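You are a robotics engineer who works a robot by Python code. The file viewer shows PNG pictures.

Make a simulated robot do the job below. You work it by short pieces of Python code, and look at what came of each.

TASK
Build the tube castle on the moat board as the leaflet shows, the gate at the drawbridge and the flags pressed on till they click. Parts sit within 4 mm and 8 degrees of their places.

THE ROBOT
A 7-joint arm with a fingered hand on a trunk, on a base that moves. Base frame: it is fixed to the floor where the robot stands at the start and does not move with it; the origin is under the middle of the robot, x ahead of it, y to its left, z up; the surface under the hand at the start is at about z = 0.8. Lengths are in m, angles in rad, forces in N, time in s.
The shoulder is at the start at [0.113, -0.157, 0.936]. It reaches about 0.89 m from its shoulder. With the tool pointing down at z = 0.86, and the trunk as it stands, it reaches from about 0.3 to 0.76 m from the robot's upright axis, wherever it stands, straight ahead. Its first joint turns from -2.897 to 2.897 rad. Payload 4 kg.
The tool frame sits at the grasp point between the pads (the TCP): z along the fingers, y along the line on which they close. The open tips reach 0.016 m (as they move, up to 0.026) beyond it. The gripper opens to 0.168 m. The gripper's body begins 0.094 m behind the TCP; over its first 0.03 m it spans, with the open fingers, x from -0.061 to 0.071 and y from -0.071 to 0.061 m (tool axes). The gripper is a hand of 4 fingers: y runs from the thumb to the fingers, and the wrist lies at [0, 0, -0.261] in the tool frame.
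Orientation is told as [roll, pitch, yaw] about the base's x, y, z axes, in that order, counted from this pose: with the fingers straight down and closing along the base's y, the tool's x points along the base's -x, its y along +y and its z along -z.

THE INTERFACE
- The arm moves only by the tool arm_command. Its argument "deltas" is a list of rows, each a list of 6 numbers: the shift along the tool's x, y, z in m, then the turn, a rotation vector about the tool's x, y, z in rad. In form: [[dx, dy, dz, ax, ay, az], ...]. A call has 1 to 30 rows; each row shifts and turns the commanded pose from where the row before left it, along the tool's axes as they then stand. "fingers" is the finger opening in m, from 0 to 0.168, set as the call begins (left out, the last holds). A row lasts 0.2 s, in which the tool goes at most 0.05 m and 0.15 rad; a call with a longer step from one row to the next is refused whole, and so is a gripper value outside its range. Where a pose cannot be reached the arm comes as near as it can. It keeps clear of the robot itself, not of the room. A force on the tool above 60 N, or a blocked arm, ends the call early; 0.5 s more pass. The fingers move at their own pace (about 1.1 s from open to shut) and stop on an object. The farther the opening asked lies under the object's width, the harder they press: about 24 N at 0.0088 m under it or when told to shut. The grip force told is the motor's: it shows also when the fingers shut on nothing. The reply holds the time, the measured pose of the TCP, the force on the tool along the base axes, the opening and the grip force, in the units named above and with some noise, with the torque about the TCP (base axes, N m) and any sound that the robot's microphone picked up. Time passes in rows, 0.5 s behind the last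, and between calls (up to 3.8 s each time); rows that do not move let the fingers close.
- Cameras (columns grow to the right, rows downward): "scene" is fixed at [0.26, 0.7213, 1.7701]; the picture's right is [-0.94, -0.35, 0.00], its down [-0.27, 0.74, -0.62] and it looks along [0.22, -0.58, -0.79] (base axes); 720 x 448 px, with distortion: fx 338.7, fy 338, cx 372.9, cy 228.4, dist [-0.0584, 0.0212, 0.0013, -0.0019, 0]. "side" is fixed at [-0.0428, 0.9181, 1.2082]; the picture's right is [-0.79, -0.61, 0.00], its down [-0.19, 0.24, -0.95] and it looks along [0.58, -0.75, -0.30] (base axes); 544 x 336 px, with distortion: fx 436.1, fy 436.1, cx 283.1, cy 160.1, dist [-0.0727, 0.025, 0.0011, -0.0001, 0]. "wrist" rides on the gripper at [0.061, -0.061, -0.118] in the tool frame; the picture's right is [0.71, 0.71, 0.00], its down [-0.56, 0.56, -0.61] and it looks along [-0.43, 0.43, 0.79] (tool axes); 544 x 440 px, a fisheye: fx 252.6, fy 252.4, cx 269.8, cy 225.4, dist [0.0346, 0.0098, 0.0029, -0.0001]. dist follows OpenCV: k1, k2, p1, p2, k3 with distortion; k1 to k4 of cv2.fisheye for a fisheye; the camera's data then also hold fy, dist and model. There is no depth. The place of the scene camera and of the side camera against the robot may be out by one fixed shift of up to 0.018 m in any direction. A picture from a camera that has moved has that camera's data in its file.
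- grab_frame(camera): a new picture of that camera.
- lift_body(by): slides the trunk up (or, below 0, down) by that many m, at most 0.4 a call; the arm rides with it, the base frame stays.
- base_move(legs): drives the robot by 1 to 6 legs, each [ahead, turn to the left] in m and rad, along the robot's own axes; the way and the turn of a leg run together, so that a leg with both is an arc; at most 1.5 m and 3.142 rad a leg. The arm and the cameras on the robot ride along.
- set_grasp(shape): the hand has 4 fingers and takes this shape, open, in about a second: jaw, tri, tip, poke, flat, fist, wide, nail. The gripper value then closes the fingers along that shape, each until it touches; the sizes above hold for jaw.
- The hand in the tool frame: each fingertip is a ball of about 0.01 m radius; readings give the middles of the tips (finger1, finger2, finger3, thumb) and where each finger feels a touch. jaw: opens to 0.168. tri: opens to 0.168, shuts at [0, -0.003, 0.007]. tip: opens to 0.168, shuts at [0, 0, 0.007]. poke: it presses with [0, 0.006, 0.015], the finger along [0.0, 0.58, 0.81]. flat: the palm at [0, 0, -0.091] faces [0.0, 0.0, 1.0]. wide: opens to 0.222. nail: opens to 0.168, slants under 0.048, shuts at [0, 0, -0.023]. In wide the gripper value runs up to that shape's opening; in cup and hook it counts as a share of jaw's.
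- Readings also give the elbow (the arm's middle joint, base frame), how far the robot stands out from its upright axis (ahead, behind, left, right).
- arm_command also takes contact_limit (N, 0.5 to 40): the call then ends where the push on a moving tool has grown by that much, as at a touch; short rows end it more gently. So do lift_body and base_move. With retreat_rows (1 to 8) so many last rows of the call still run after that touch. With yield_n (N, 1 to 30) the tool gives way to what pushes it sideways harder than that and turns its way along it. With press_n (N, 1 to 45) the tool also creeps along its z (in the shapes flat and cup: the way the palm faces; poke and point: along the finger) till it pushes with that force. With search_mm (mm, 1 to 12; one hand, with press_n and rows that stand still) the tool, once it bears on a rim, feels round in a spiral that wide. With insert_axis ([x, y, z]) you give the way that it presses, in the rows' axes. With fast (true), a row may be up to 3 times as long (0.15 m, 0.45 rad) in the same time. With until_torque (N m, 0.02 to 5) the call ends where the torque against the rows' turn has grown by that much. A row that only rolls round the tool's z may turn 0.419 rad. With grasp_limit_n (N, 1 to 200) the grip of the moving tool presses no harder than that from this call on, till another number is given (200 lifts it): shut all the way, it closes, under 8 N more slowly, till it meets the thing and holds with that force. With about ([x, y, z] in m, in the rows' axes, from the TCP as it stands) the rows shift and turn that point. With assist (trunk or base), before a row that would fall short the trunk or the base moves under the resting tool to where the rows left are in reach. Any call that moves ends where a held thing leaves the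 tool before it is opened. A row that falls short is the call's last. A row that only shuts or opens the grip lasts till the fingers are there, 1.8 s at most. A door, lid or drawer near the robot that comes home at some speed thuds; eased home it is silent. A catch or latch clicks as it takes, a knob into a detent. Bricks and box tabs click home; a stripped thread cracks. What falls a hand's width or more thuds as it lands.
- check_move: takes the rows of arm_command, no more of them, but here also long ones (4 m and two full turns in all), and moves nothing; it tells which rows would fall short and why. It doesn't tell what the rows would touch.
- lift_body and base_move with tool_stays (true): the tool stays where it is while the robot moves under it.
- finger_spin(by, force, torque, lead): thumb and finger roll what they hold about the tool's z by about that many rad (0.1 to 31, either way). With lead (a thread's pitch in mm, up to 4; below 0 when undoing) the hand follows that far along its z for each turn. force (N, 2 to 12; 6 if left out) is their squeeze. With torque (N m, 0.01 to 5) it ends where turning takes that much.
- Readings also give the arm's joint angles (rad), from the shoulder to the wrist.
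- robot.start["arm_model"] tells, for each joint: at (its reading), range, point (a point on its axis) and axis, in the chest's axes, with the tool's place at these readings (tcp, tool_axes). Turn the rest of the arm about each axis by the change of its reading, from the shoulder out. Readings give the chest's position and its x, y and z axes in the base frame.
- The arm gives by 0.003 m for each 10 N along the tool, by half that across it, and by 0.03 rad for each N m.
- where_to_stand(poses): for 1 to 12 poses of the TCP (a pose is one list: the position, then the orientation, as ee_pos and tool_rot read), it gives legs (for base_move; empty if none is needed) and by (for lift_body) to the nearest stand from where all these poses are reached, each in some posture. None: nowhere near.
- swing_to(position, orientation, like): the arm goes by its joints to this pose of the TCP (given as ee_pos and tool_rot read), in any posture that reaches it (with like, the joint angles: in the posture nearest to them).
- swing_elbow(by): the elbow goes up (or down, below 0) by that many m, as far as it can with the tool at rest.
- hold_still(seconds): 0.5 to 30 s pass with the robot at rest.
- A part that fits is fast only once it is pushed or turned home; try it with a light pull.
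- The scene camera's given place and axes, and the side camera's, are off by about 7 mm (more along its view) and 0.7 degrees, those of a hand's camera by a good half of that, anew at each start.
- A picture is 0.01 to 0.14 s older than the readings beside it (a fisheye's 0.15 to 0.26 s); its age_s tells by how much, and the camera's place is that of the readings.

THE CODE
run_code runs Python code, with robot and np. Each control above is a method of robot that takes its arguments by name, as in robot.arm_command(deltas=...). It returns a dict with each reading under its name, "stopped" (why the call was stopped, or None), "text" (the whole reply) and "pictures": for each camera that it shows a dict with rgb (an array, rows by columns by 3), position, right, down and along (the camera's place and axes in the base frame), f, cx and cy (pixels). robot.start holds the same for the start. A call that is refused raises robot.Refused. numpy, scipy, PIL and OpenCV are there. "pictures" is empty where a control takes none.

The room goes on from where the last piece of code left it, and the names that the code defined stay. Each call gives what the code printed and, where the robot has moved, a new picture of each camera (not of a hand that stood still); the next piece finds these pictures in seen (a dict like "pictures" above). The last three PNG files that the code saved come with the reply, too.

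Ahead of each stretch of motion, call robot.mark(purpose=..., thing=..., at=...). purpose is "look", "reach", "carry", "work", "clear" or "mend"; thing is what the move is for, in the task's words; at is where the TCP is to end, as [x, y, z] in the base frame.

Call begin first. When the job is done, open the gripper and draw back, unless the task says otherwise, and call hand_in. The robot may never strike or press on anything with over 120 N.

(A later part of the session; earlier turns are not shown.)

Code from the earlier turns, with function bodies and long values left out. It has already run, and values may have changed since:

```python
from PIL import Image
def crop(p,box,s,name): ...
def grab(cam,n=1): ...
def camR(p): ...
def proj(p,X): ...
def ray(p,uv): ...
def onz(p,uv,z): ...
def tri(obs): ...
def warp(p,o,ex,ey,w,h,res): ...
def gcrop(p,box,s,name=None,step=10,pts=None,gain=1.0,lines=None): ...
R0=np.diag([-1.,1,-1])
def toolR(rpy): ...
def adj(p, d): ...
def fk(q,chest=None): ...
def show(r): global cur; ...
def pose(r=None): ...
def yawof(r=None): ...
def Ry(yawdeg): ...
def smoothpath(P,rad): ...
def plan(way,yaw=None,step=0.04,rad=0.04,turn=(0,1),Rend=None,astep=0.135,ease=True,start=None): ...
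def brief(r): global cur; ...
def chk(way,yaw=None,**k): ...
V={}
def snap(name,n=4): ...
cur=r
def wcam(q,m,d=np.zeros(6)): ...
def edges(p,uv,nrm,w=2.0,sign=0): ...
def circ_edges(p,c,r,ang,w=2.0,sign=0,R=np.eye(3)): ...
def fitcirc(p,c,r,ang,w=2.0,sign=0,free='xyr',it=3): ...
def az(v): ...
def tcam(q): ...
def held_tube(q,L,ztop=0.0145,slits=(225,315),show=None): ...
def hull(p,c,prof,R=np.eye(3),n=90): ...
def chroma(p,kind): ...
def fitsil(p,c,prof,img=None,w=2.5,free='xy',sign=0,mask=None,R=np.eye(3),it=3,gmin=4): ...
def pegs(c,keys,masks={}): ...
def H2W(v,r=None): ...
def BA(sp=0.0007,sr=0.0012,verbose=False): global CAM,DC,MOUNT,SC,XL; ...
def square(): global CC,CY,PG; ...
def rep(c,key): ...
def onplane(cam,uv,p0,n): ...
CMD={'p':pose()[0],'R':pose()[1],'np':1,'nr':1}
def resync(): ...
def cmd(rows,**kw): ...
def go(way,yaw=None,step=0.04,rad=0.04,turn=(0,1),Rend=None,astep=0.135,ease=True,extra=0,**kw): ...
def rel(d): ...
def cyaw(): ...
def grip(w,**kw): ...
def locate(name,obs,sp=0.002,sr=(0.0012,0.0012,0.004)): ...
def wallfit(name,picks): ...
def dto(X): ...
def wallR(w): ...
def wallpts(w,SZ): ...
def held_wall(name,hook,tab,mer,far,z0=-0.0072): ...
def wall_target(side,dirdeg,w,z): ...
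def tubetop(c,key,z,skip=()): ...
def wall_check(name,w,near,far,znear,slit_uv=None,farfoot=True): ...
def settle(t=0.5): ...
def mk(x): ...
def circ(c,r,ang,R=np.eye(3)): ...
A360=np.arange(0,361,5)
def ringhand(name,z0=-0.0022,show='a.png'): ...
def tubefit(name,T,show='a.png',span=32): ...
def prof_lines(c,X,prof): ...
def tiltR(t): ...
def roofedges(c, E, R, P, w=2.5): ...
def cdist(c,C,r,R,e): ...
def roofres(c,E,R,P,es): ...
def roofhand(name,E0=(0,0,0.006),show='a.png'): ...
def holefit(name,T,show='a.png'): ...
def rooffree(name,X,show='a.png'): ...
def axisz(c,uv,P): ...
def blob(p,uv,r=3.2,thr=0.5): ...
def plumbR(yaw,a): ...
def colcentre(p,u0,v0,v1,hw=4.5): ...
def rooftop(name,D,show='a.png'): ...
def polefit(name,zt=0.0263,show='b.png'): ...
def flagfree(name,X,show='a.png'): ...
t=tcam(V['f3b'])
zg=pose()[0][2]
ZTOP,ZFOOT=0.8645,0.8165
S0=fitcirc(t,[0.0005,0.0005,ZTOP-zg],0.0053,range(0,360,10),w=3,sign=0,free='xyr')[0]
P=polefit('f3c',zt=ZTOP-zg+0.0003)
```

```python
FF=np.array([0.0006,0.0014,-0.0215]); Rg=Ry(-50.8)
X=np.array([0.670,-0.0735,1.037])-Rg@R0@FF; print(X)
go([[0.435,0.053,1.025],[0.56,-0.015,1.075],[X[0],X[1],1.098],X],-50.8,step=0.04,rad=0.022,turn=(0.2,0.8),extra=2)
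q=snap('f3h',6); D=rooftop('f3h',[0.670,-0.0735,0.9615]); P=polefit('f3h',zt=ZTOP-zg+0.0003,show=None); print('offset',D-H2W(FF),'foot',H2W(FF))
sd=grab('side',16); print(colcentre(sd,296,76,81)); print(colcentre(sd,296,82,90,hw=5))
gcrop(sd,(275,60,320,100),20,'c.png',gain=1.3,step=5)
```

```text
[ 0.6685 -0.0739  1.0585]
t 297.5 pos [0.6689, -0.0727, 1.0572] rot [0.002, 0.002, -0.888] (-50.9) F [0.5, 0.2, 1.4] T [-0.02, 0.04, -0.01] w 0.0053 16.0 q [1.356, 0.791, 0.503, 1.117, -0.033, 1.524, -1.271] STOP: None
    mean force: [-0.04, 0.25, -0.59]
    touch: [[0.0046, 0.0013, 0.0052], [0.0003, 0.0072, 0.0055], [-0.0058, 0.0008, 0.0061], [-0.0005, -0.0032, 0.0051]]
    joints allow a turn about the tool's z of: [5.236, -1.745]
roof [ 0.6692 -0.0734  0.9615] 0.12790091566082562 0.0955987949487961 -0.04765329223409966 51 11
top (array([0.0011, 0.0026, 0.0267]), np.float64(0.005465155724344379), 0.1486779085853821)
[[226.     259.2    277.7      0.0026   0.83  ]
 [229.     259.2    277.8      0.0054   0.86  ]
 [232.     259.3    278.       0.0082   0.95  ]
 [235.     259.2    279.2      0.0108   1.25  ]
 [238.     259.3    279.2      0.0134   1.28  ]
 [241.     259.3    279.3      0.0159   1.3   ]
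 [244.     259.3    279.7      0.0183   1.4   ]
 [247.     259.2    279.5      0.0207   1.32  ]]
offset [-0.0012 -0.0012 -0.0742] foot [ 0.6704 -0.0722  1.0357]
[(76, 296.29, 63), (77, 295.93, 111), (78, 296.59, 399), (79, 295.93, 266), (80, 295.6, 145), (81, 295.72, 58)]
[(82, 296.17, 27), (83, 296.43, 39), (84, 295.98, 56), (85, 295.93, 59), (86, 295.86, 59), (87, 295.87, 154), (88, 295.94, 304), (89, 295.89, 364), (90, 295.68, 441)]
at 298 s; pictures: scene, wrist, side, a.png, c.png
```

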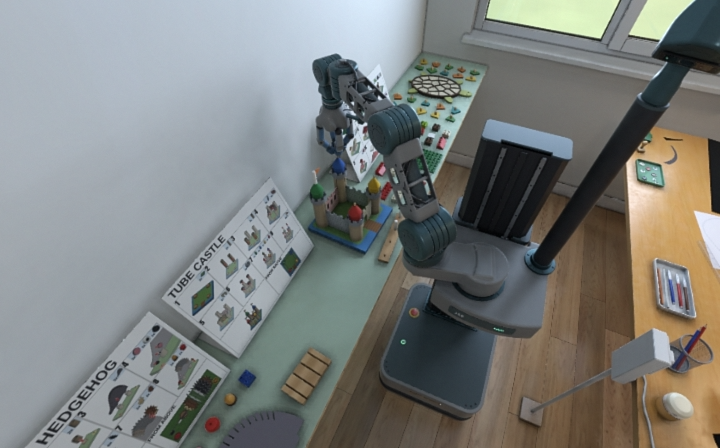

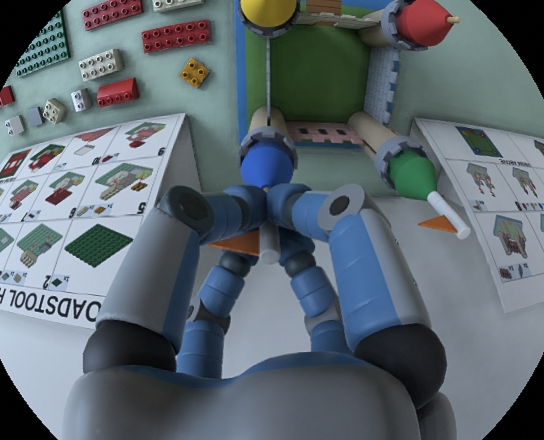

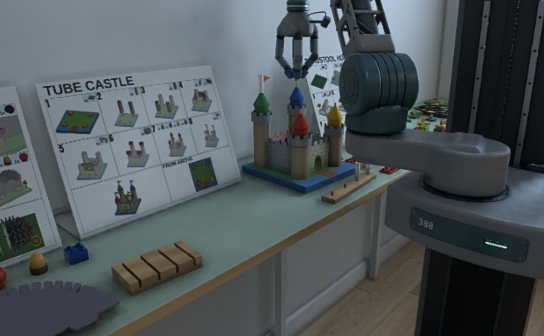

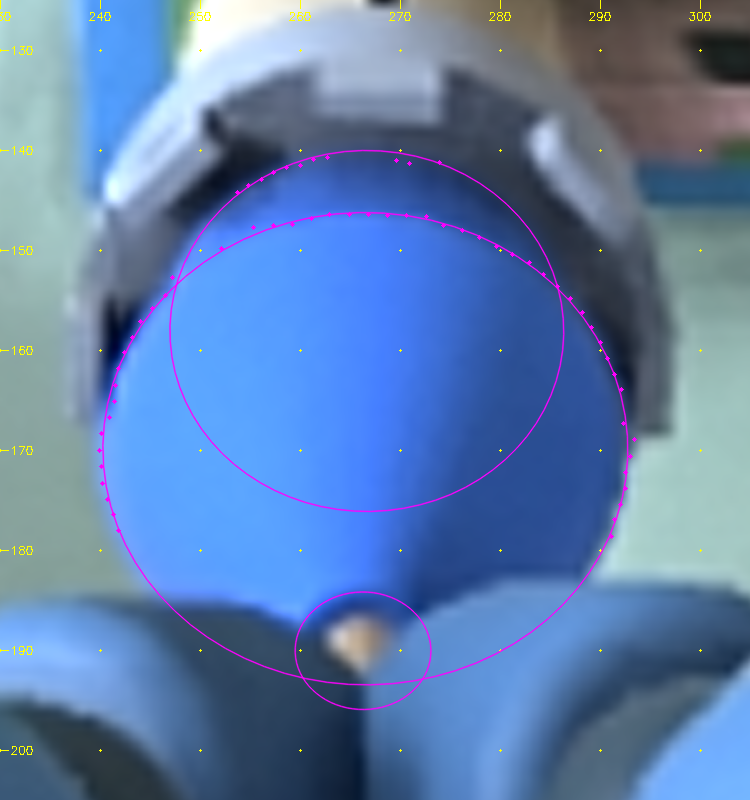

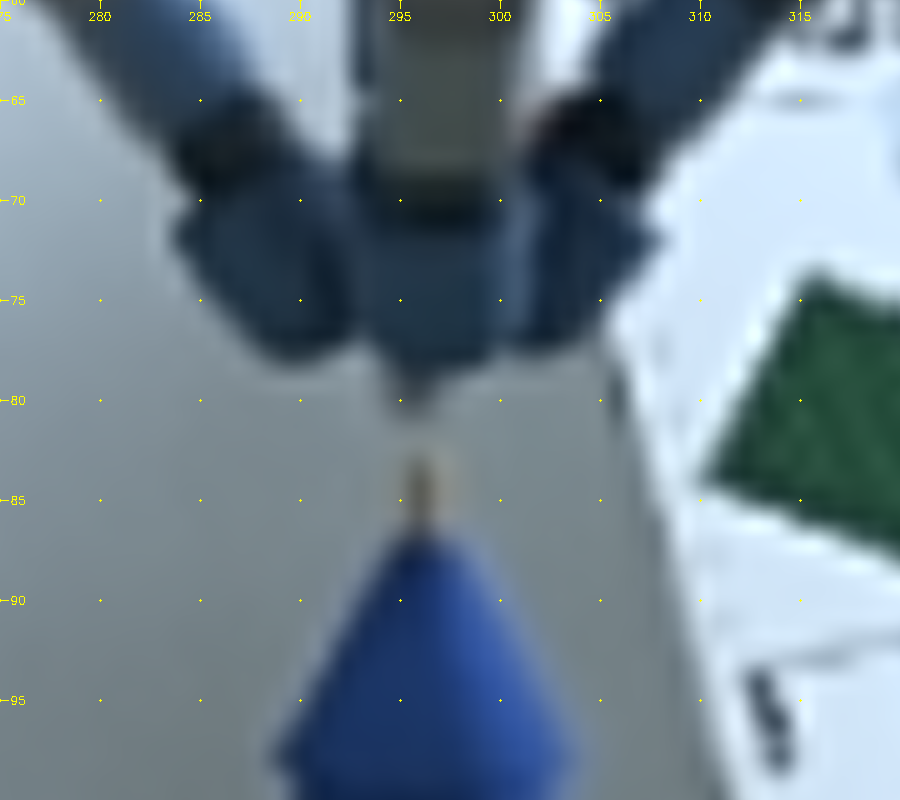

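```python
FF=np.array([0.0005,0.0017,-0.0215])
go([rel([-0.0009,-0.0011,-0.001]),rel([-0.0009,-0.0011,-0.003])],Rend=CMD['R'],step=0.004,rad=0.001,extra=2)
q=snap('f3i',6); D=rooftop('f3i',D); P=polefit('f3i',zt=ZTOP-zg+0.0003,show=None); print('offset',D-H2W(FF))
sd=grab('side',16); print(colcentre(sd,296,78,82)); print(colcentre(sd,296,83,90,hw=5))
gcrop(sd,(275,60,320,100),20,'c.png',gain=1.3,step=5)
```

```text
t 298.7 pos [0.6684, -0.0746, 1.0549] rot [0.002, 0.002, -0.888] (-50.9) F [0.2, -0.2, 0.6] T [-0.01, -0.01, -0.02] w 0.0053 15.6 q [1.353, 0.798, 0.503, 1.126, -0.024, 1.515, -1.285] STOP: None
    mean force: [-0.09, -0.13, -0.05]
    touch: [[0.0057, 0.0015, 0.0057], [0.0005, 0.0067, 0.0063], [-0.0055, 0.0008, 0.0056], [0.0003, -0.0042, 0.0064]]
    joints allow a turn about the tool's z of: [5.236, -1.745]
roof [ 0.6699 -0.0737  0.9615] 0.14555740408261797 0.00955620351739855 -0.14598306637666641 49 14
top (array([0.001 , 0.0024, 0.0267]), np.float64(0.005456736408351607), 0.06984635046726906)
[[226.     259.2    277.6      0.0028   0.8   ]
 [229.     258.7    277.8      0.0056   0.72  ]
 [232.     259.2    277.8      0.0083   0.86  ]
 [235.     259.     278.1      0.0109   0.89  ]
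 [238.     258.7    279.2      0.0135   1.11  ]
 [241.     258.8    279.2      0.016    1.14  ]
 [244.     258.5    279.3      0.0184   1.08  ]
 [247.     258.2    279.3      0.0208   1.    ]]
offset [-0.0001  0.0002 -0.0719]
[(78, 293.89, 61), (79, 295.86, 216), (80, 296.37, 186), (81, 296.24, 123), (82, 296.1, 60)]
[(83, 296.13, 36), (84, 295.95, 56), (85, 295.95, 58), (86, 295.86, 57), (87, 295.88, 158), (88, 295.93, 313), (89, 295.89, 371), (90, 295.68, 449)]
at 299 s; pictures: scene, wrist, side, a.png, c.png
```

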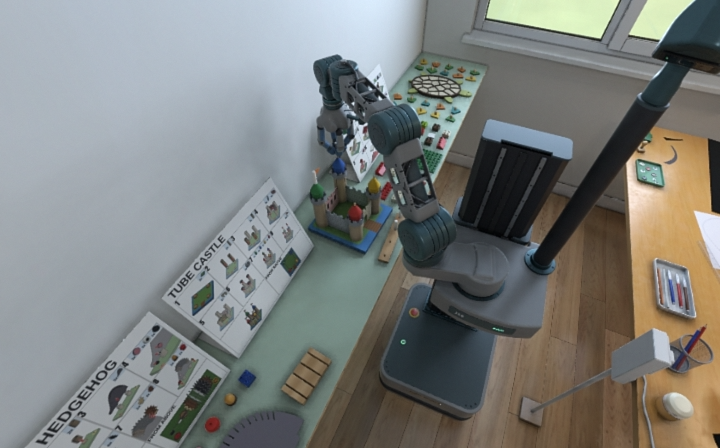

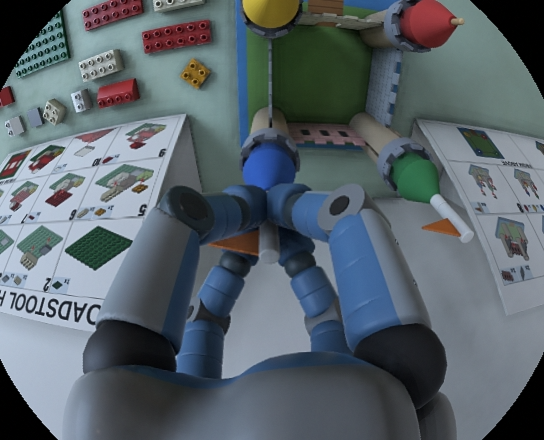

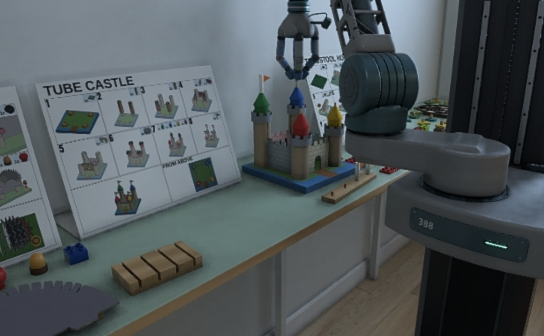

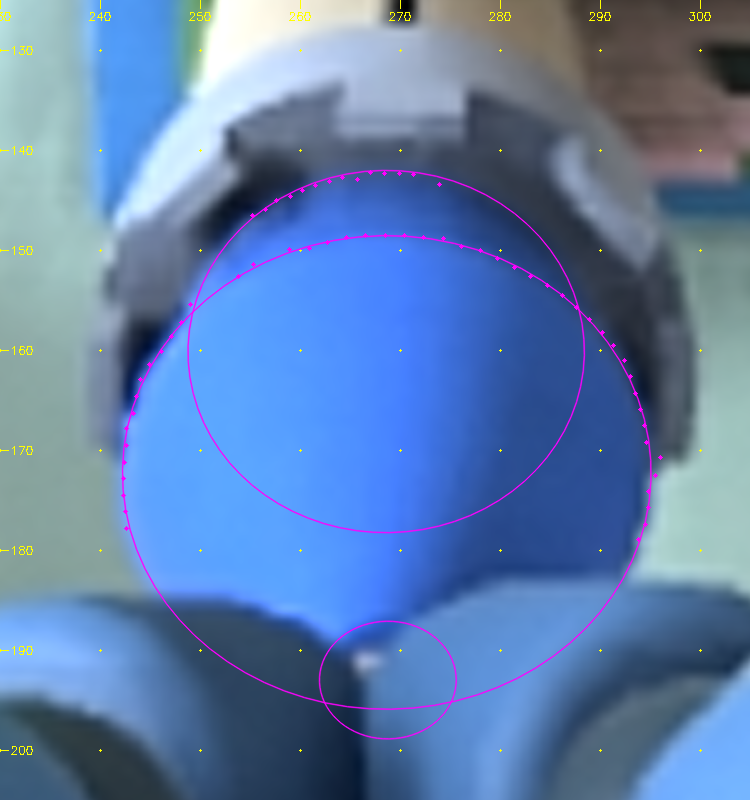

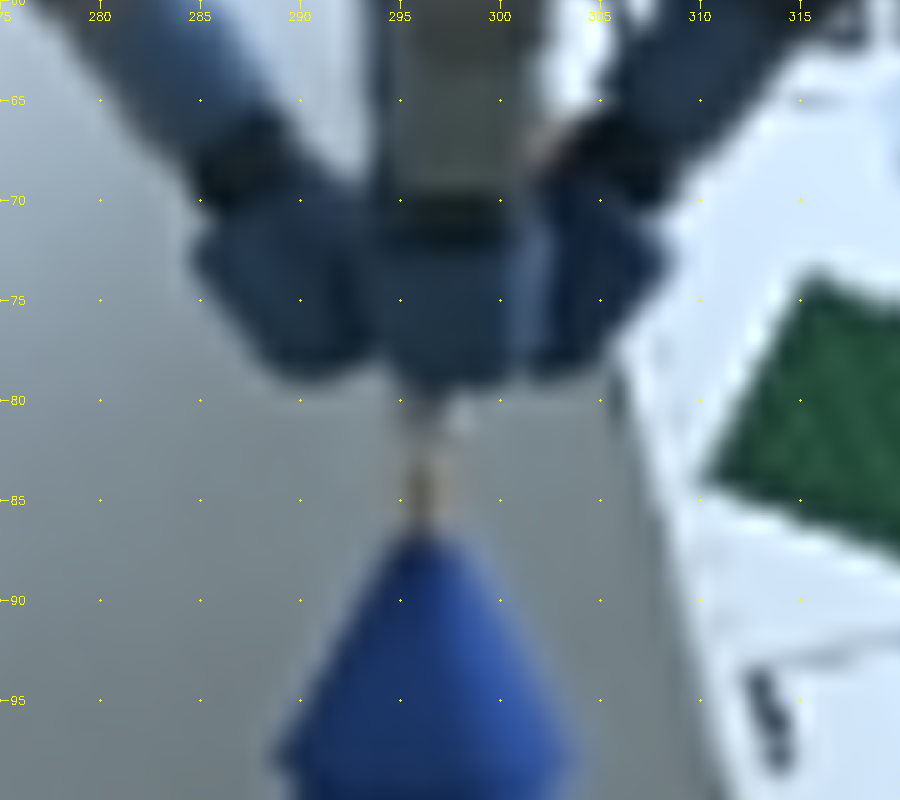

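```python
robot.mark(purpose='work',thing='flag',at=[0.6686,-0.0745,1.04])
go([rel([0.0004,0.0002,-0.002]),rel([0.0004,0.0002,-0.0175])],Rend=CMD['R'],step=0.003,rad=0.001,contact_limit=3)
print('foot',H2W(FF))
sd0=grab('side',10); gcrop(sd0,(275,60,320,120),15,'c.png',gain=1.3,step=5)
```

```text
t 300.7 pos [0.6683, -0.0742, 1.0397] rot [0.002, 0.002, -0.888] (-50.9) F [-1.0, -0.1, -0.7] T [0.0, 0.02, -0.01] w 0.0054 15.8 q [1.333, 0.819, 0.508, 1.168, -0.014, 1.466, -1.297] STOP: stopped in row 7: the force on the tool changed by as much as was asked; the commanded pose now lies on the row's line, as far along as the tool got
    touch: [[0.005, 0.0009, 0.0061], [-0.0003, 0.0072, 0.0056], [-0.0056, 0.0014, 0.0063], [-0.0004, -0.0047, 0.0063]]
    joints allow a turn about the tool's z of: [5.411, -1.745]
    heard: snap
    stopped in row 7: the force on the tool changed by as much as was asked; the commanded pose now lies on the row's line, as far along as the tool got
foot [ 0.6699 -0.0735  1.0182]
at 301 s; pictures: scene, wrist, side, c.png
```

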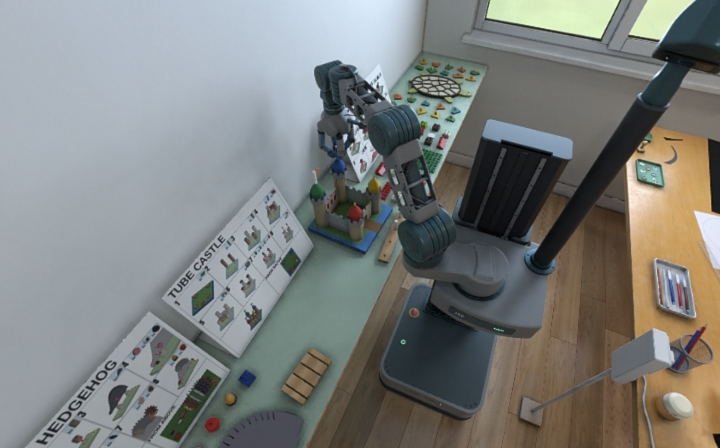

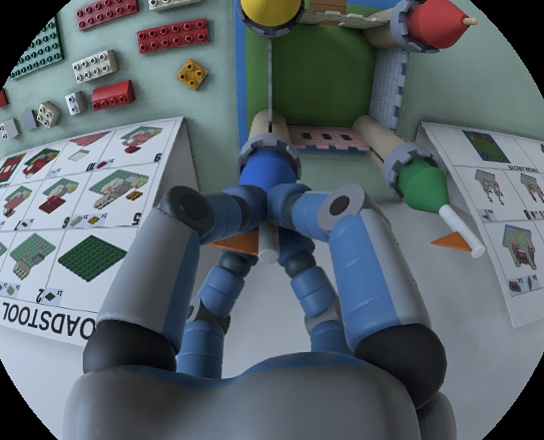

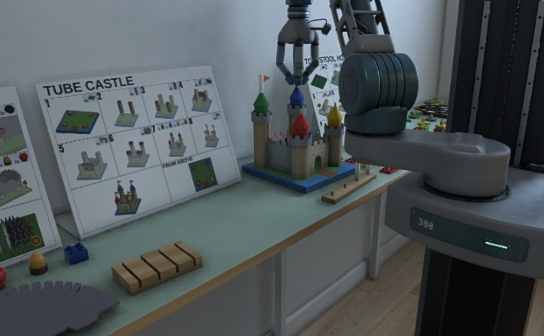

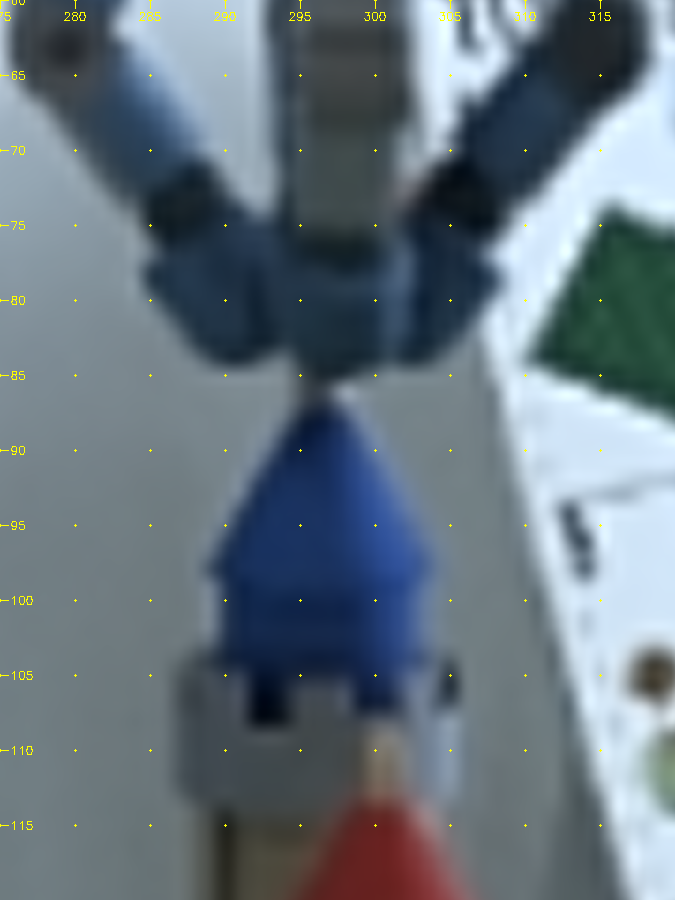

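```python
q0=snap('f3j',5)
go([rel([0,0,0.004])],Rend=CMD['R'],step=0.003,contact_limit=3,extra=2)
sd1=grab('side',12); q1=snap('f3k',5)
Image.fromarray(np.hstack([gcrop(x,(278,70,315,120),14,None,gain=1.3,step=5) for x in(sd0,sd1)])).save('c.png')
Image.fromarray(np.hstack([gcrop(x,(230,120,305,200),7,None,gain=1.8,step=10) for x in(q0,q1)])).save('a.png')
```

```text
t 302.3 pos [0.6675, -0.0747, 1.045] rot [0.002, 0.002, -0.888] (-50.9) F [0.0, 0.1, 0.0] T [-0.01, 0.0, 0.02] w 0.0054 16.3 q [1.339, 0.813, 0.504, 1.159, -0.014, 1.478, -1.297] STOP: None
    mean force: [0.15, -0.18, -0.27]
    touch: [[0.0052, 0.0013, 0.005], [0.0002, 0.0065, 0.0064], [-0.0067, 0.0007, 0.0068], [0.0002, -0.0038, 0.0064]]
    joints allow a turn about the tool's z of: [5.411, -1.745]
at 302 s; pictures: scene, wrist, side, c.png, a.png
```

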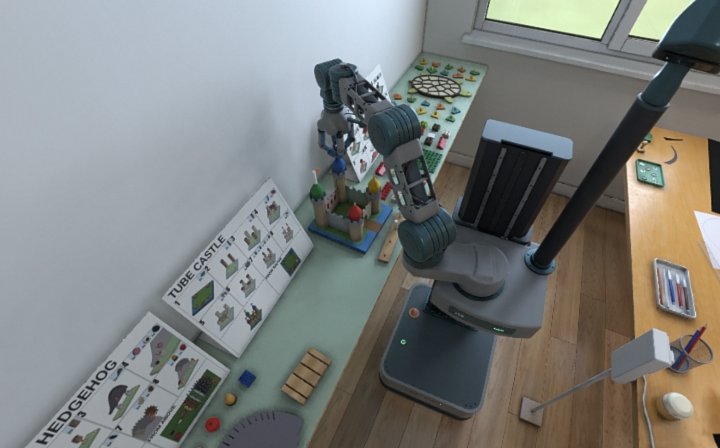

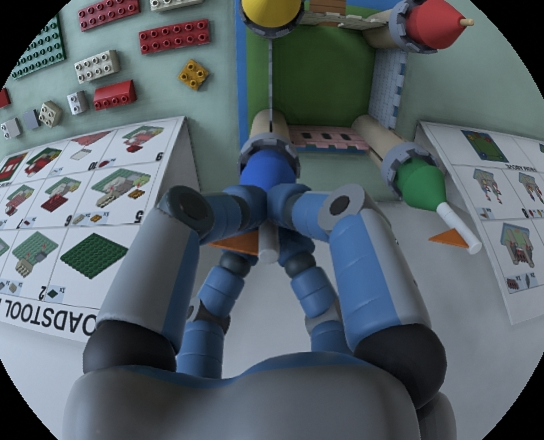

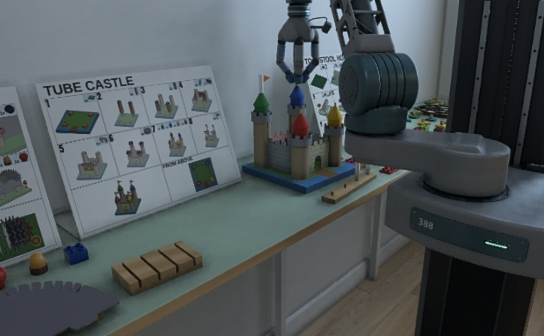

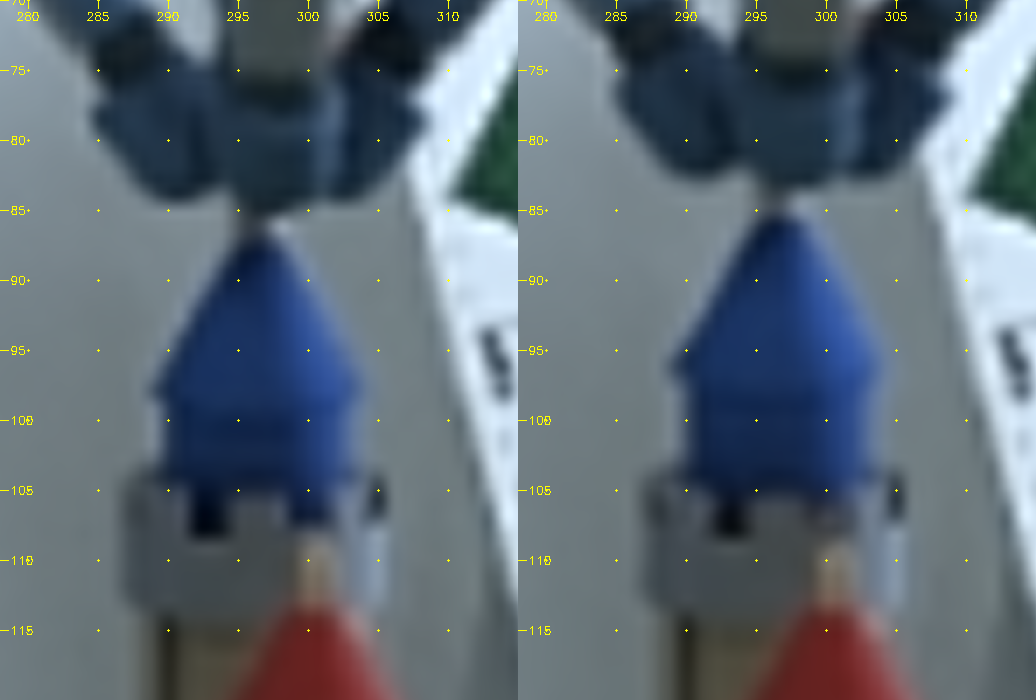

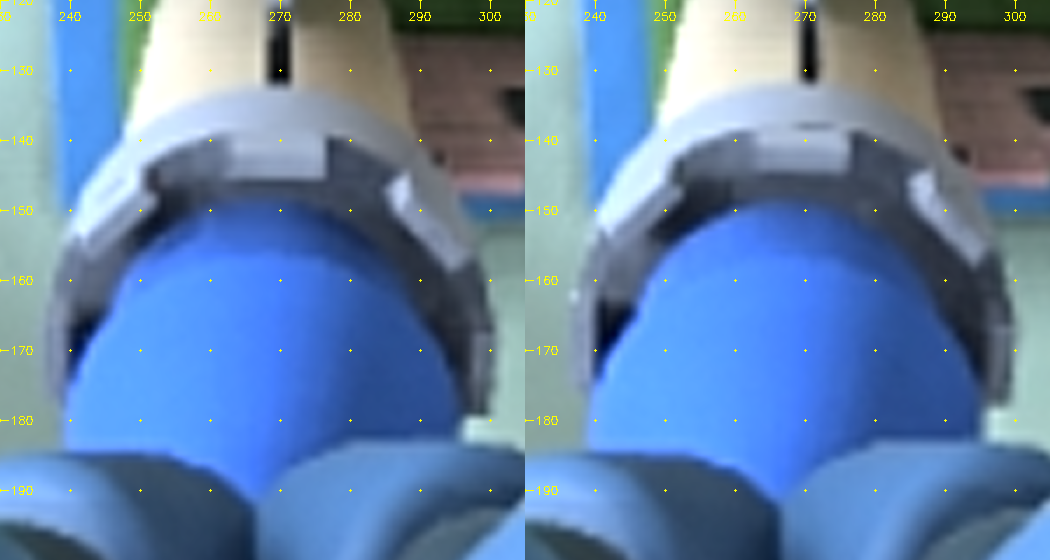

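```python
go([rel([0.0003,0.0007,-0.0048])],Rend=CMD['R'],step=0.003,contact_limit=2.5)
robot.mark(purpose='clear',thing='flag',at=[0.6685,-0.074,1.105])
grip(0.04)
robot.mark(purpose='reach',thing='flag',at=[0.4335,-0.007,0.8375])
go([rel([0,0,0.07]),[0.445,-0.009,1.06],[0.4335,-0.007,0.97],[0.4335,-0.007,0.885]],-46.0,step=0.042,rad=0.022,turn=(0.2,0.7),extra=2)
def flagfree(name,X,show='a.png'):
    q=V[name]; c=wcam(q,MOUNT)
    h=fitcirc(c,[X[0],X[1],ZTOP],0.0053,range(0,360,10),w=4,sign=0,free='xy'); P=h[0]; print('top',h[:3],'offset',P-q['tcp'])
    uv=proj(c,P[None])[0]
    if show: gcrop(q,(200,int(uv[1])-75,310,int(uv[1])+25),8,show,gain=1.7,pts=h[3],lines=[proj(c,circ([P[0],P[1],z],0.0053,A360)) for z in(ZFOOT,ZTOP)])
    return P
snap('f2a',5); P=flagfree('f2a',[0.4335,-0.007])
gcrop(grab('side',8),(240,55,345,190),7,'c.png',gain=1.5)
```

```text
t 304.0 pos [0.6675, -0.0744, 1.0401] rot [0.002, 0.002, -0.888] (-50.9) F [-0.6, 0.0, 1.0] T [-0.01, 0.0, 0.0] w 0.0048 15.7 q [1.335, 0.817, 0.51, 1.168, -0.012, 1.466, -1.299] STOP: stopped in row 3: the force on the tool changed by as much as was asked; the commanded pose now lies on the row's line, as far along as the tool got
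    touch: [[0.0053, 0.0011, 0.006], [0.0003, 0.0079, 0.0063], [-0.0058, 0.0008, 0.0058], [-0.0002, -0.004, 0.0057]]
    joints allow a turn about the tool's z of: [5.411, -1.745]
    stopped in row 3: the force on the tool changed by as much as was asked; the commanded pose now lies on the row's line, as far along as the tool got
t 305.1 pos [0.6676, -0.0743, 1.0398] rot [0.002, 0.002, -0.888] (-50.9) F [-0.8, -0.5, 0.8] T [0.01, 0.02, 0.03] w 0.0402 0.1 q [1.333, 0.817, 0.51, 1.169, -0.01, 1.464, -1.299] STOP: None
    mean force: [-0.08, 0.17, 0.43]
    joints allow a turn about the tool's z of: [5.411, -1.745]
t 308.2 pos [0.4313, -0.0063, 0.8836] rot [-0.001, 0.0, -0.799] (-45.8) F [0.3, 0.8, -0.5] T [0.02, 0.01, -0.01] w 0.0403 0.1 q [1.049, 1.504, 0.119, 2.321, 0.002, 0.702, -1.799] STOP: None
    mean force: [0.25, -0.34, -0.45]
    joints allow a turn about the tool's z of: [4.712, -1.222]
top (array([ 0.4318, -0.0063,  0.8645]), 0.0053, 0.19155893230574442) offset [ 0.0005 -0.     -0.0191]
at 308 s; pictures: scene, wrist, side, a.png, c.png
```

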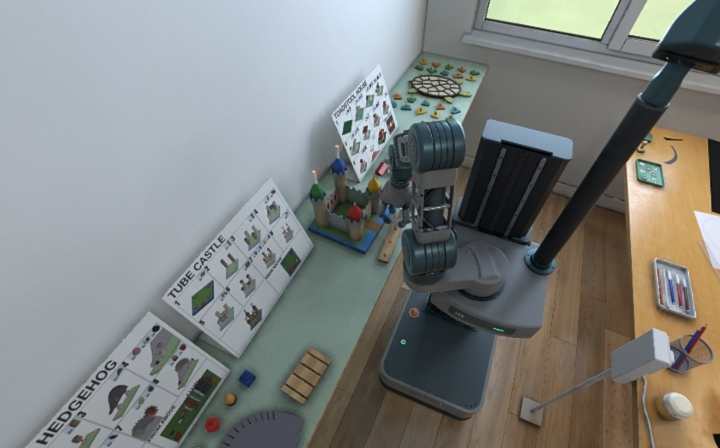

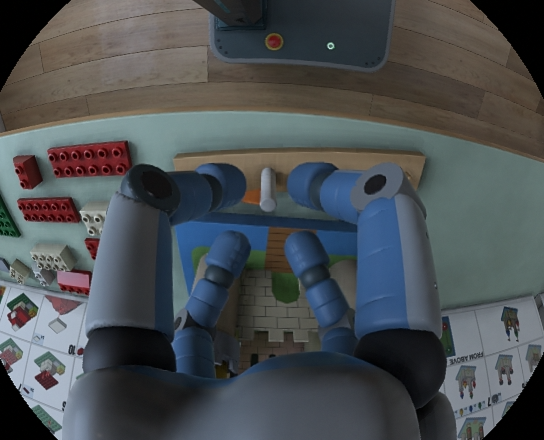

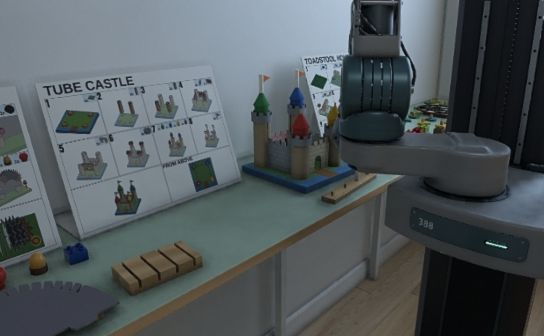

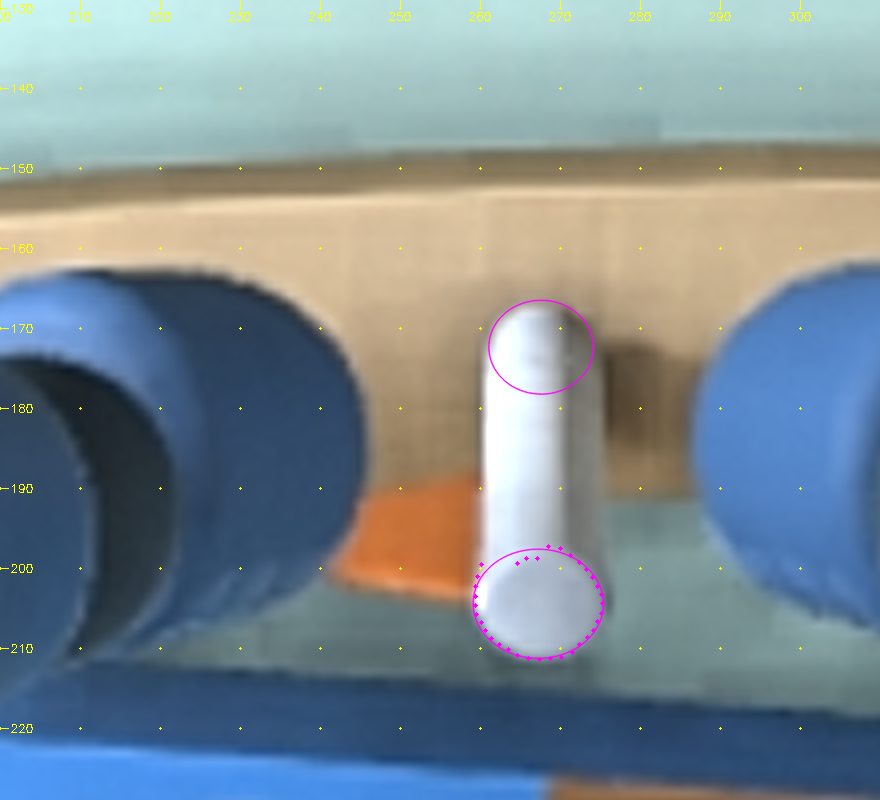

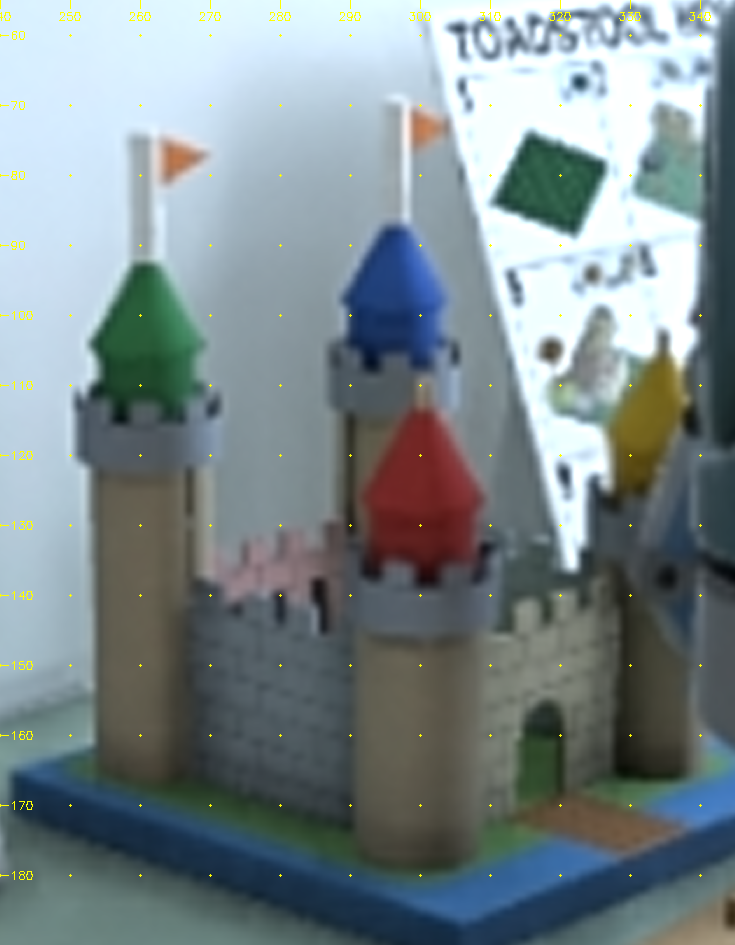

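```python
go([rel(dto([P[0],P[1],0.8378]))],-46.0,step=0.016,extra=2)
snap('f2b',5); P=flagfree('f2b',P)
```

```text
t 309.6 pos [0.4355, -0.0079, 0.8372] rot [-0.003, -0.003, -0.802] (-46.0) F [1.1, -0.2, 0.5] T [0.02, -0.03, -0.03] w 0.0403 0.0 q [1.054, 1.494, 0.264, 2.347, 0.002, 0.529, -1.794] STOP: None
    mean force: [0.11, -0.61, -0.33]
    joints allow a turn about the tool's z of: [4.712, -1.222]
top (array([ 0.4341, -0.0056,  0.8645]), 0.0053, 0.09593274242640243) offset [-0.0014  0.0023  0.0273]
at 310 s; pictures: scene, wrist, side, a.png
```

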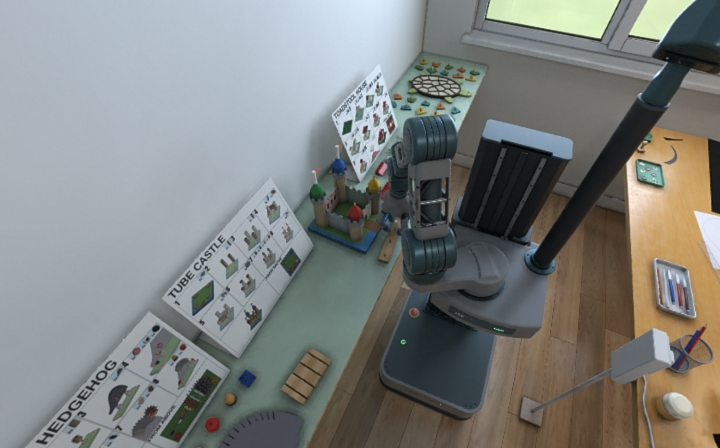

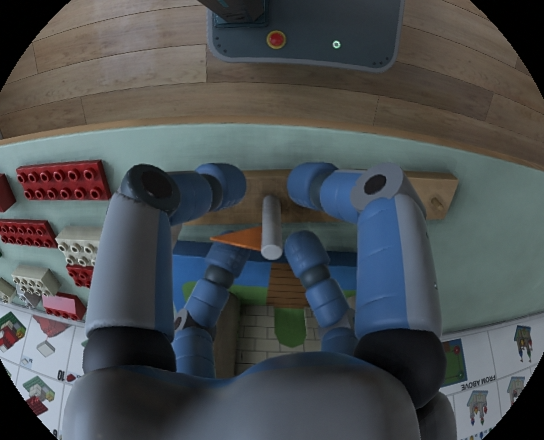

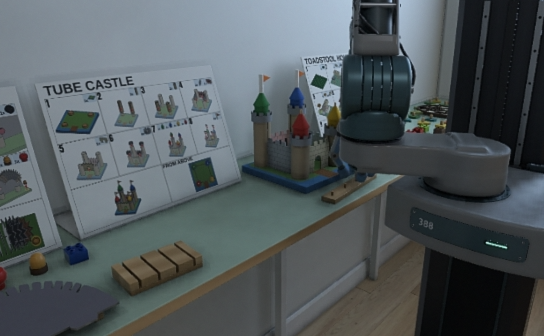

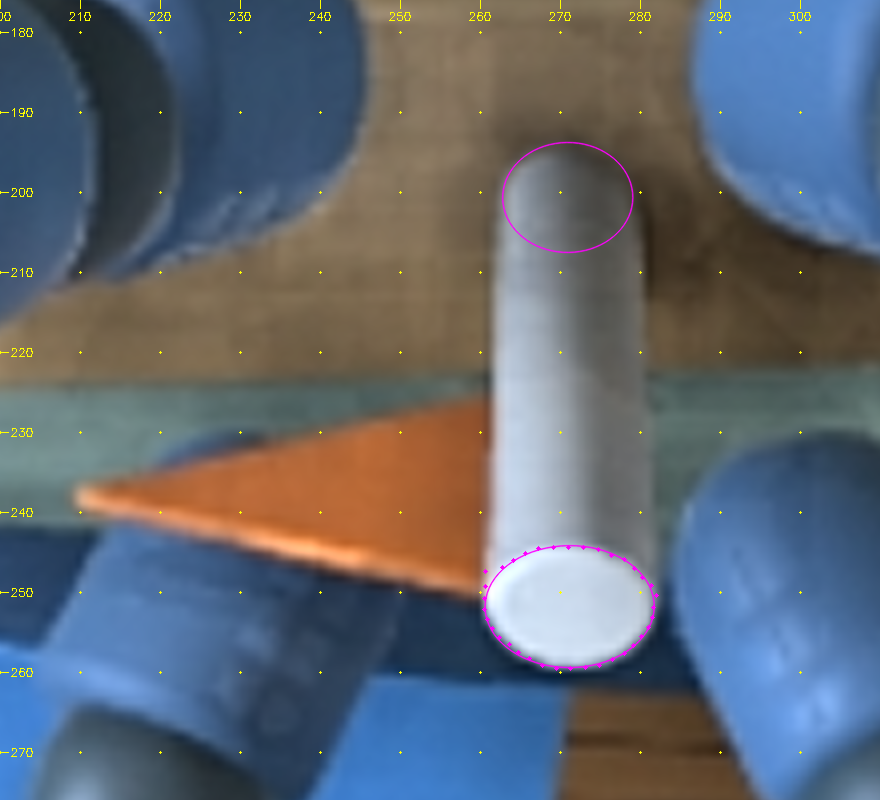

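```python
go([rel([-0.0015,0.0014,0.0003])],Rend=CMD['R'],step=0.004,extra=3)
snap('f2b',5); P=flagfree('f2b',P)
```

```text
t 310.4 pos [0.4326, -0.006, 0.8392] rot [-0.003, -0.003, -0.802] (-46.0) F [0.1, 0.1, 0.1] T [0.04, 0.01, 0.0] w 0.0403 0.1 q [1.052, 1.499, 0.257, 2.353, 0.002, 0.531, -1.796] STOP: None
    mean force: [-0.3, -0.28, 0.1]
    joints allow a turn about the tool's z of: [4.712, -1.222]
top (array([ 0.4334, -0.0059,  0.8645]), 0.0053, 0.12758360922480658) offset [0.0008 0.0001 0.0253]
at 310 s; pictures: scene, wrist, side, a.png
```

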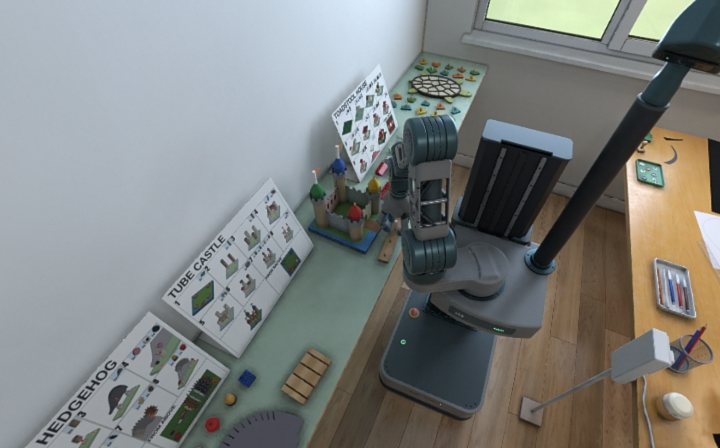

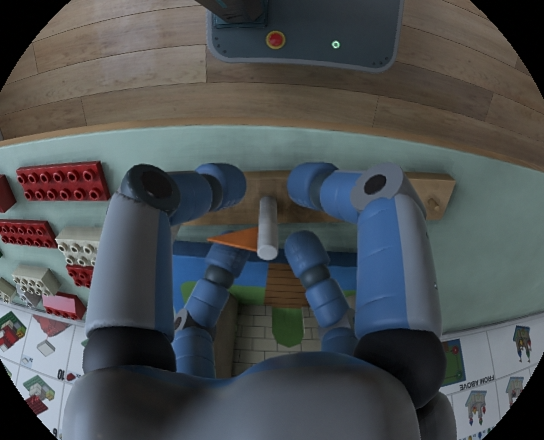

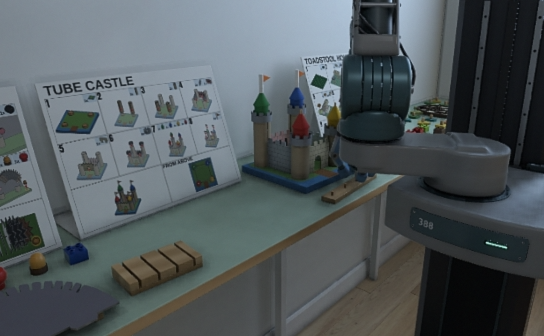

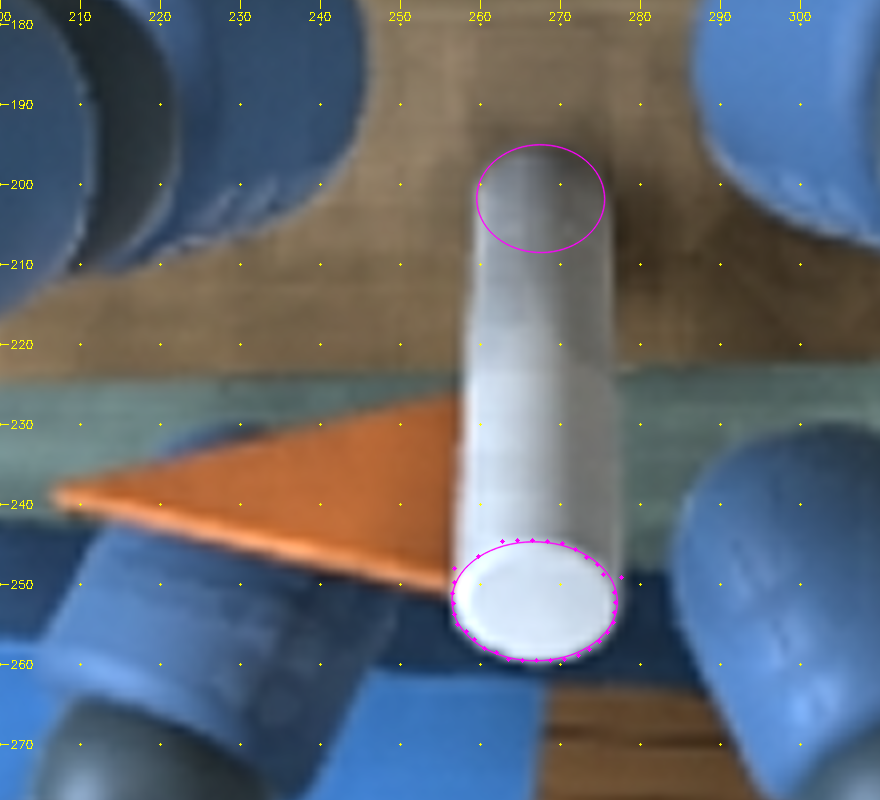

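```python
zg=pose()[0][2]
grip(0.0,grasp_limit_n=16)
assert 'touch' in cur['text']
robot.mark(purpose='carry',thing='flag',at=[0.549,0.0762,1.006])
FF=np.array([0.0004,0.0012,ZFOOT-zg+0.0003]); Rg=Ry(-51.0)
X=np.array([0.549,0.0762,1.0015])-Rg@R0@FF; print(X)
go([rel([0,0,0.165]),[0.50,0.042,1.06],[X[0],X[1],1.065],X],-51.0,step=0.032,rad=0.02,turn=(0.3,0.8),extra=2)
q=snap('f2h',6); D=rooftop('f2h',[0.549,0.0762,0.9262]); P=polefit('f2h',zt=ZTOP-zg+0.0003); print('offset',D-H2W(FF),'foot',H2W(FF))
sd=grab('side',16); gcrop(sd,(280,85,325,125),20,'c.png',gain=1.5,step=5)
```

```text
t 312.4 pos [0.4326, -0.006, 0.8392] rot [-0.003, -0.003, -0.802] (-46.0) F [0.0, 0.6, 0.1] T [0.01, 0.0, 0.0] w 0.0042 11.0 q [1.052, 1.499, 0.257, 2.353, 0.002, 0.531, -1.796] STOP: None
    mean force: [0.03, -0.18, 0.27]
    touch: [[0.0053, 0.0004, 0.0065], [0.0001, 0.0065, 0.0071], [-0.0063, -0.0002, 0.0056], [0.0002, -0.0043, 0.0065]]
    joints allow a turn about the tool's z of: [4.712, -1.222]
[0.5478 0.0758 1.0239]
t 315.7 pos [0.5491, 0.0762, 1.0231] rot [0.0, 0.001, -0.886] (-50.8) F [-0.5, -0.1, 0.7] T [-0.01, 0.01, 0.02] w 0.0045 10.8 q [0.904, 1.201, 0.024, 1.885, -0.002, 1.23, -1.26] STOP: None
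    mean force: [-0.2, -0.46, -0.11]
    touch: [[0.0045, -0.0006, 0.007], [-0.0006, 0.0071, 0.0068], [-0.0067, 0.0007, 0.0062], [-0.0007, -0.0039, 0.0072]]
    joints allow a turn about the tool's z of: [4.189, -1.745]
roof [0.549  0.0781 0.9262] 0.0991557771760011 0.08757881177566199 0.045726543873766255 49 21
top (array([0.0006, 0.0013, 0.0256]), np.float64(0.005274963579424854), 0.13515328206025606)
[[226.     257.8    276.6      0.0034   0.11  ]
 [229.     258.     276.7      0.0062   0.2   ]
 [232.     258.     277.7      0.0089   0.5   ]
 [235.     258.     277.8      0.0115   0.53  ]
 [238.     258.     277.8      0.0141   0.54  ]
 [241.     258.     277.7      0.0166   0.52  ]
 [244.     258.     279.5      0.019    1.    ]
 [247.     258.1    279.4      0.0213   1.    ]]
offset [-0.0013  0.0014 -0.0745] foot [0.5503 0.0767 1.0007]
at 316 s; pictures: scene, wrist, side, a.png, b.png, c.png
```

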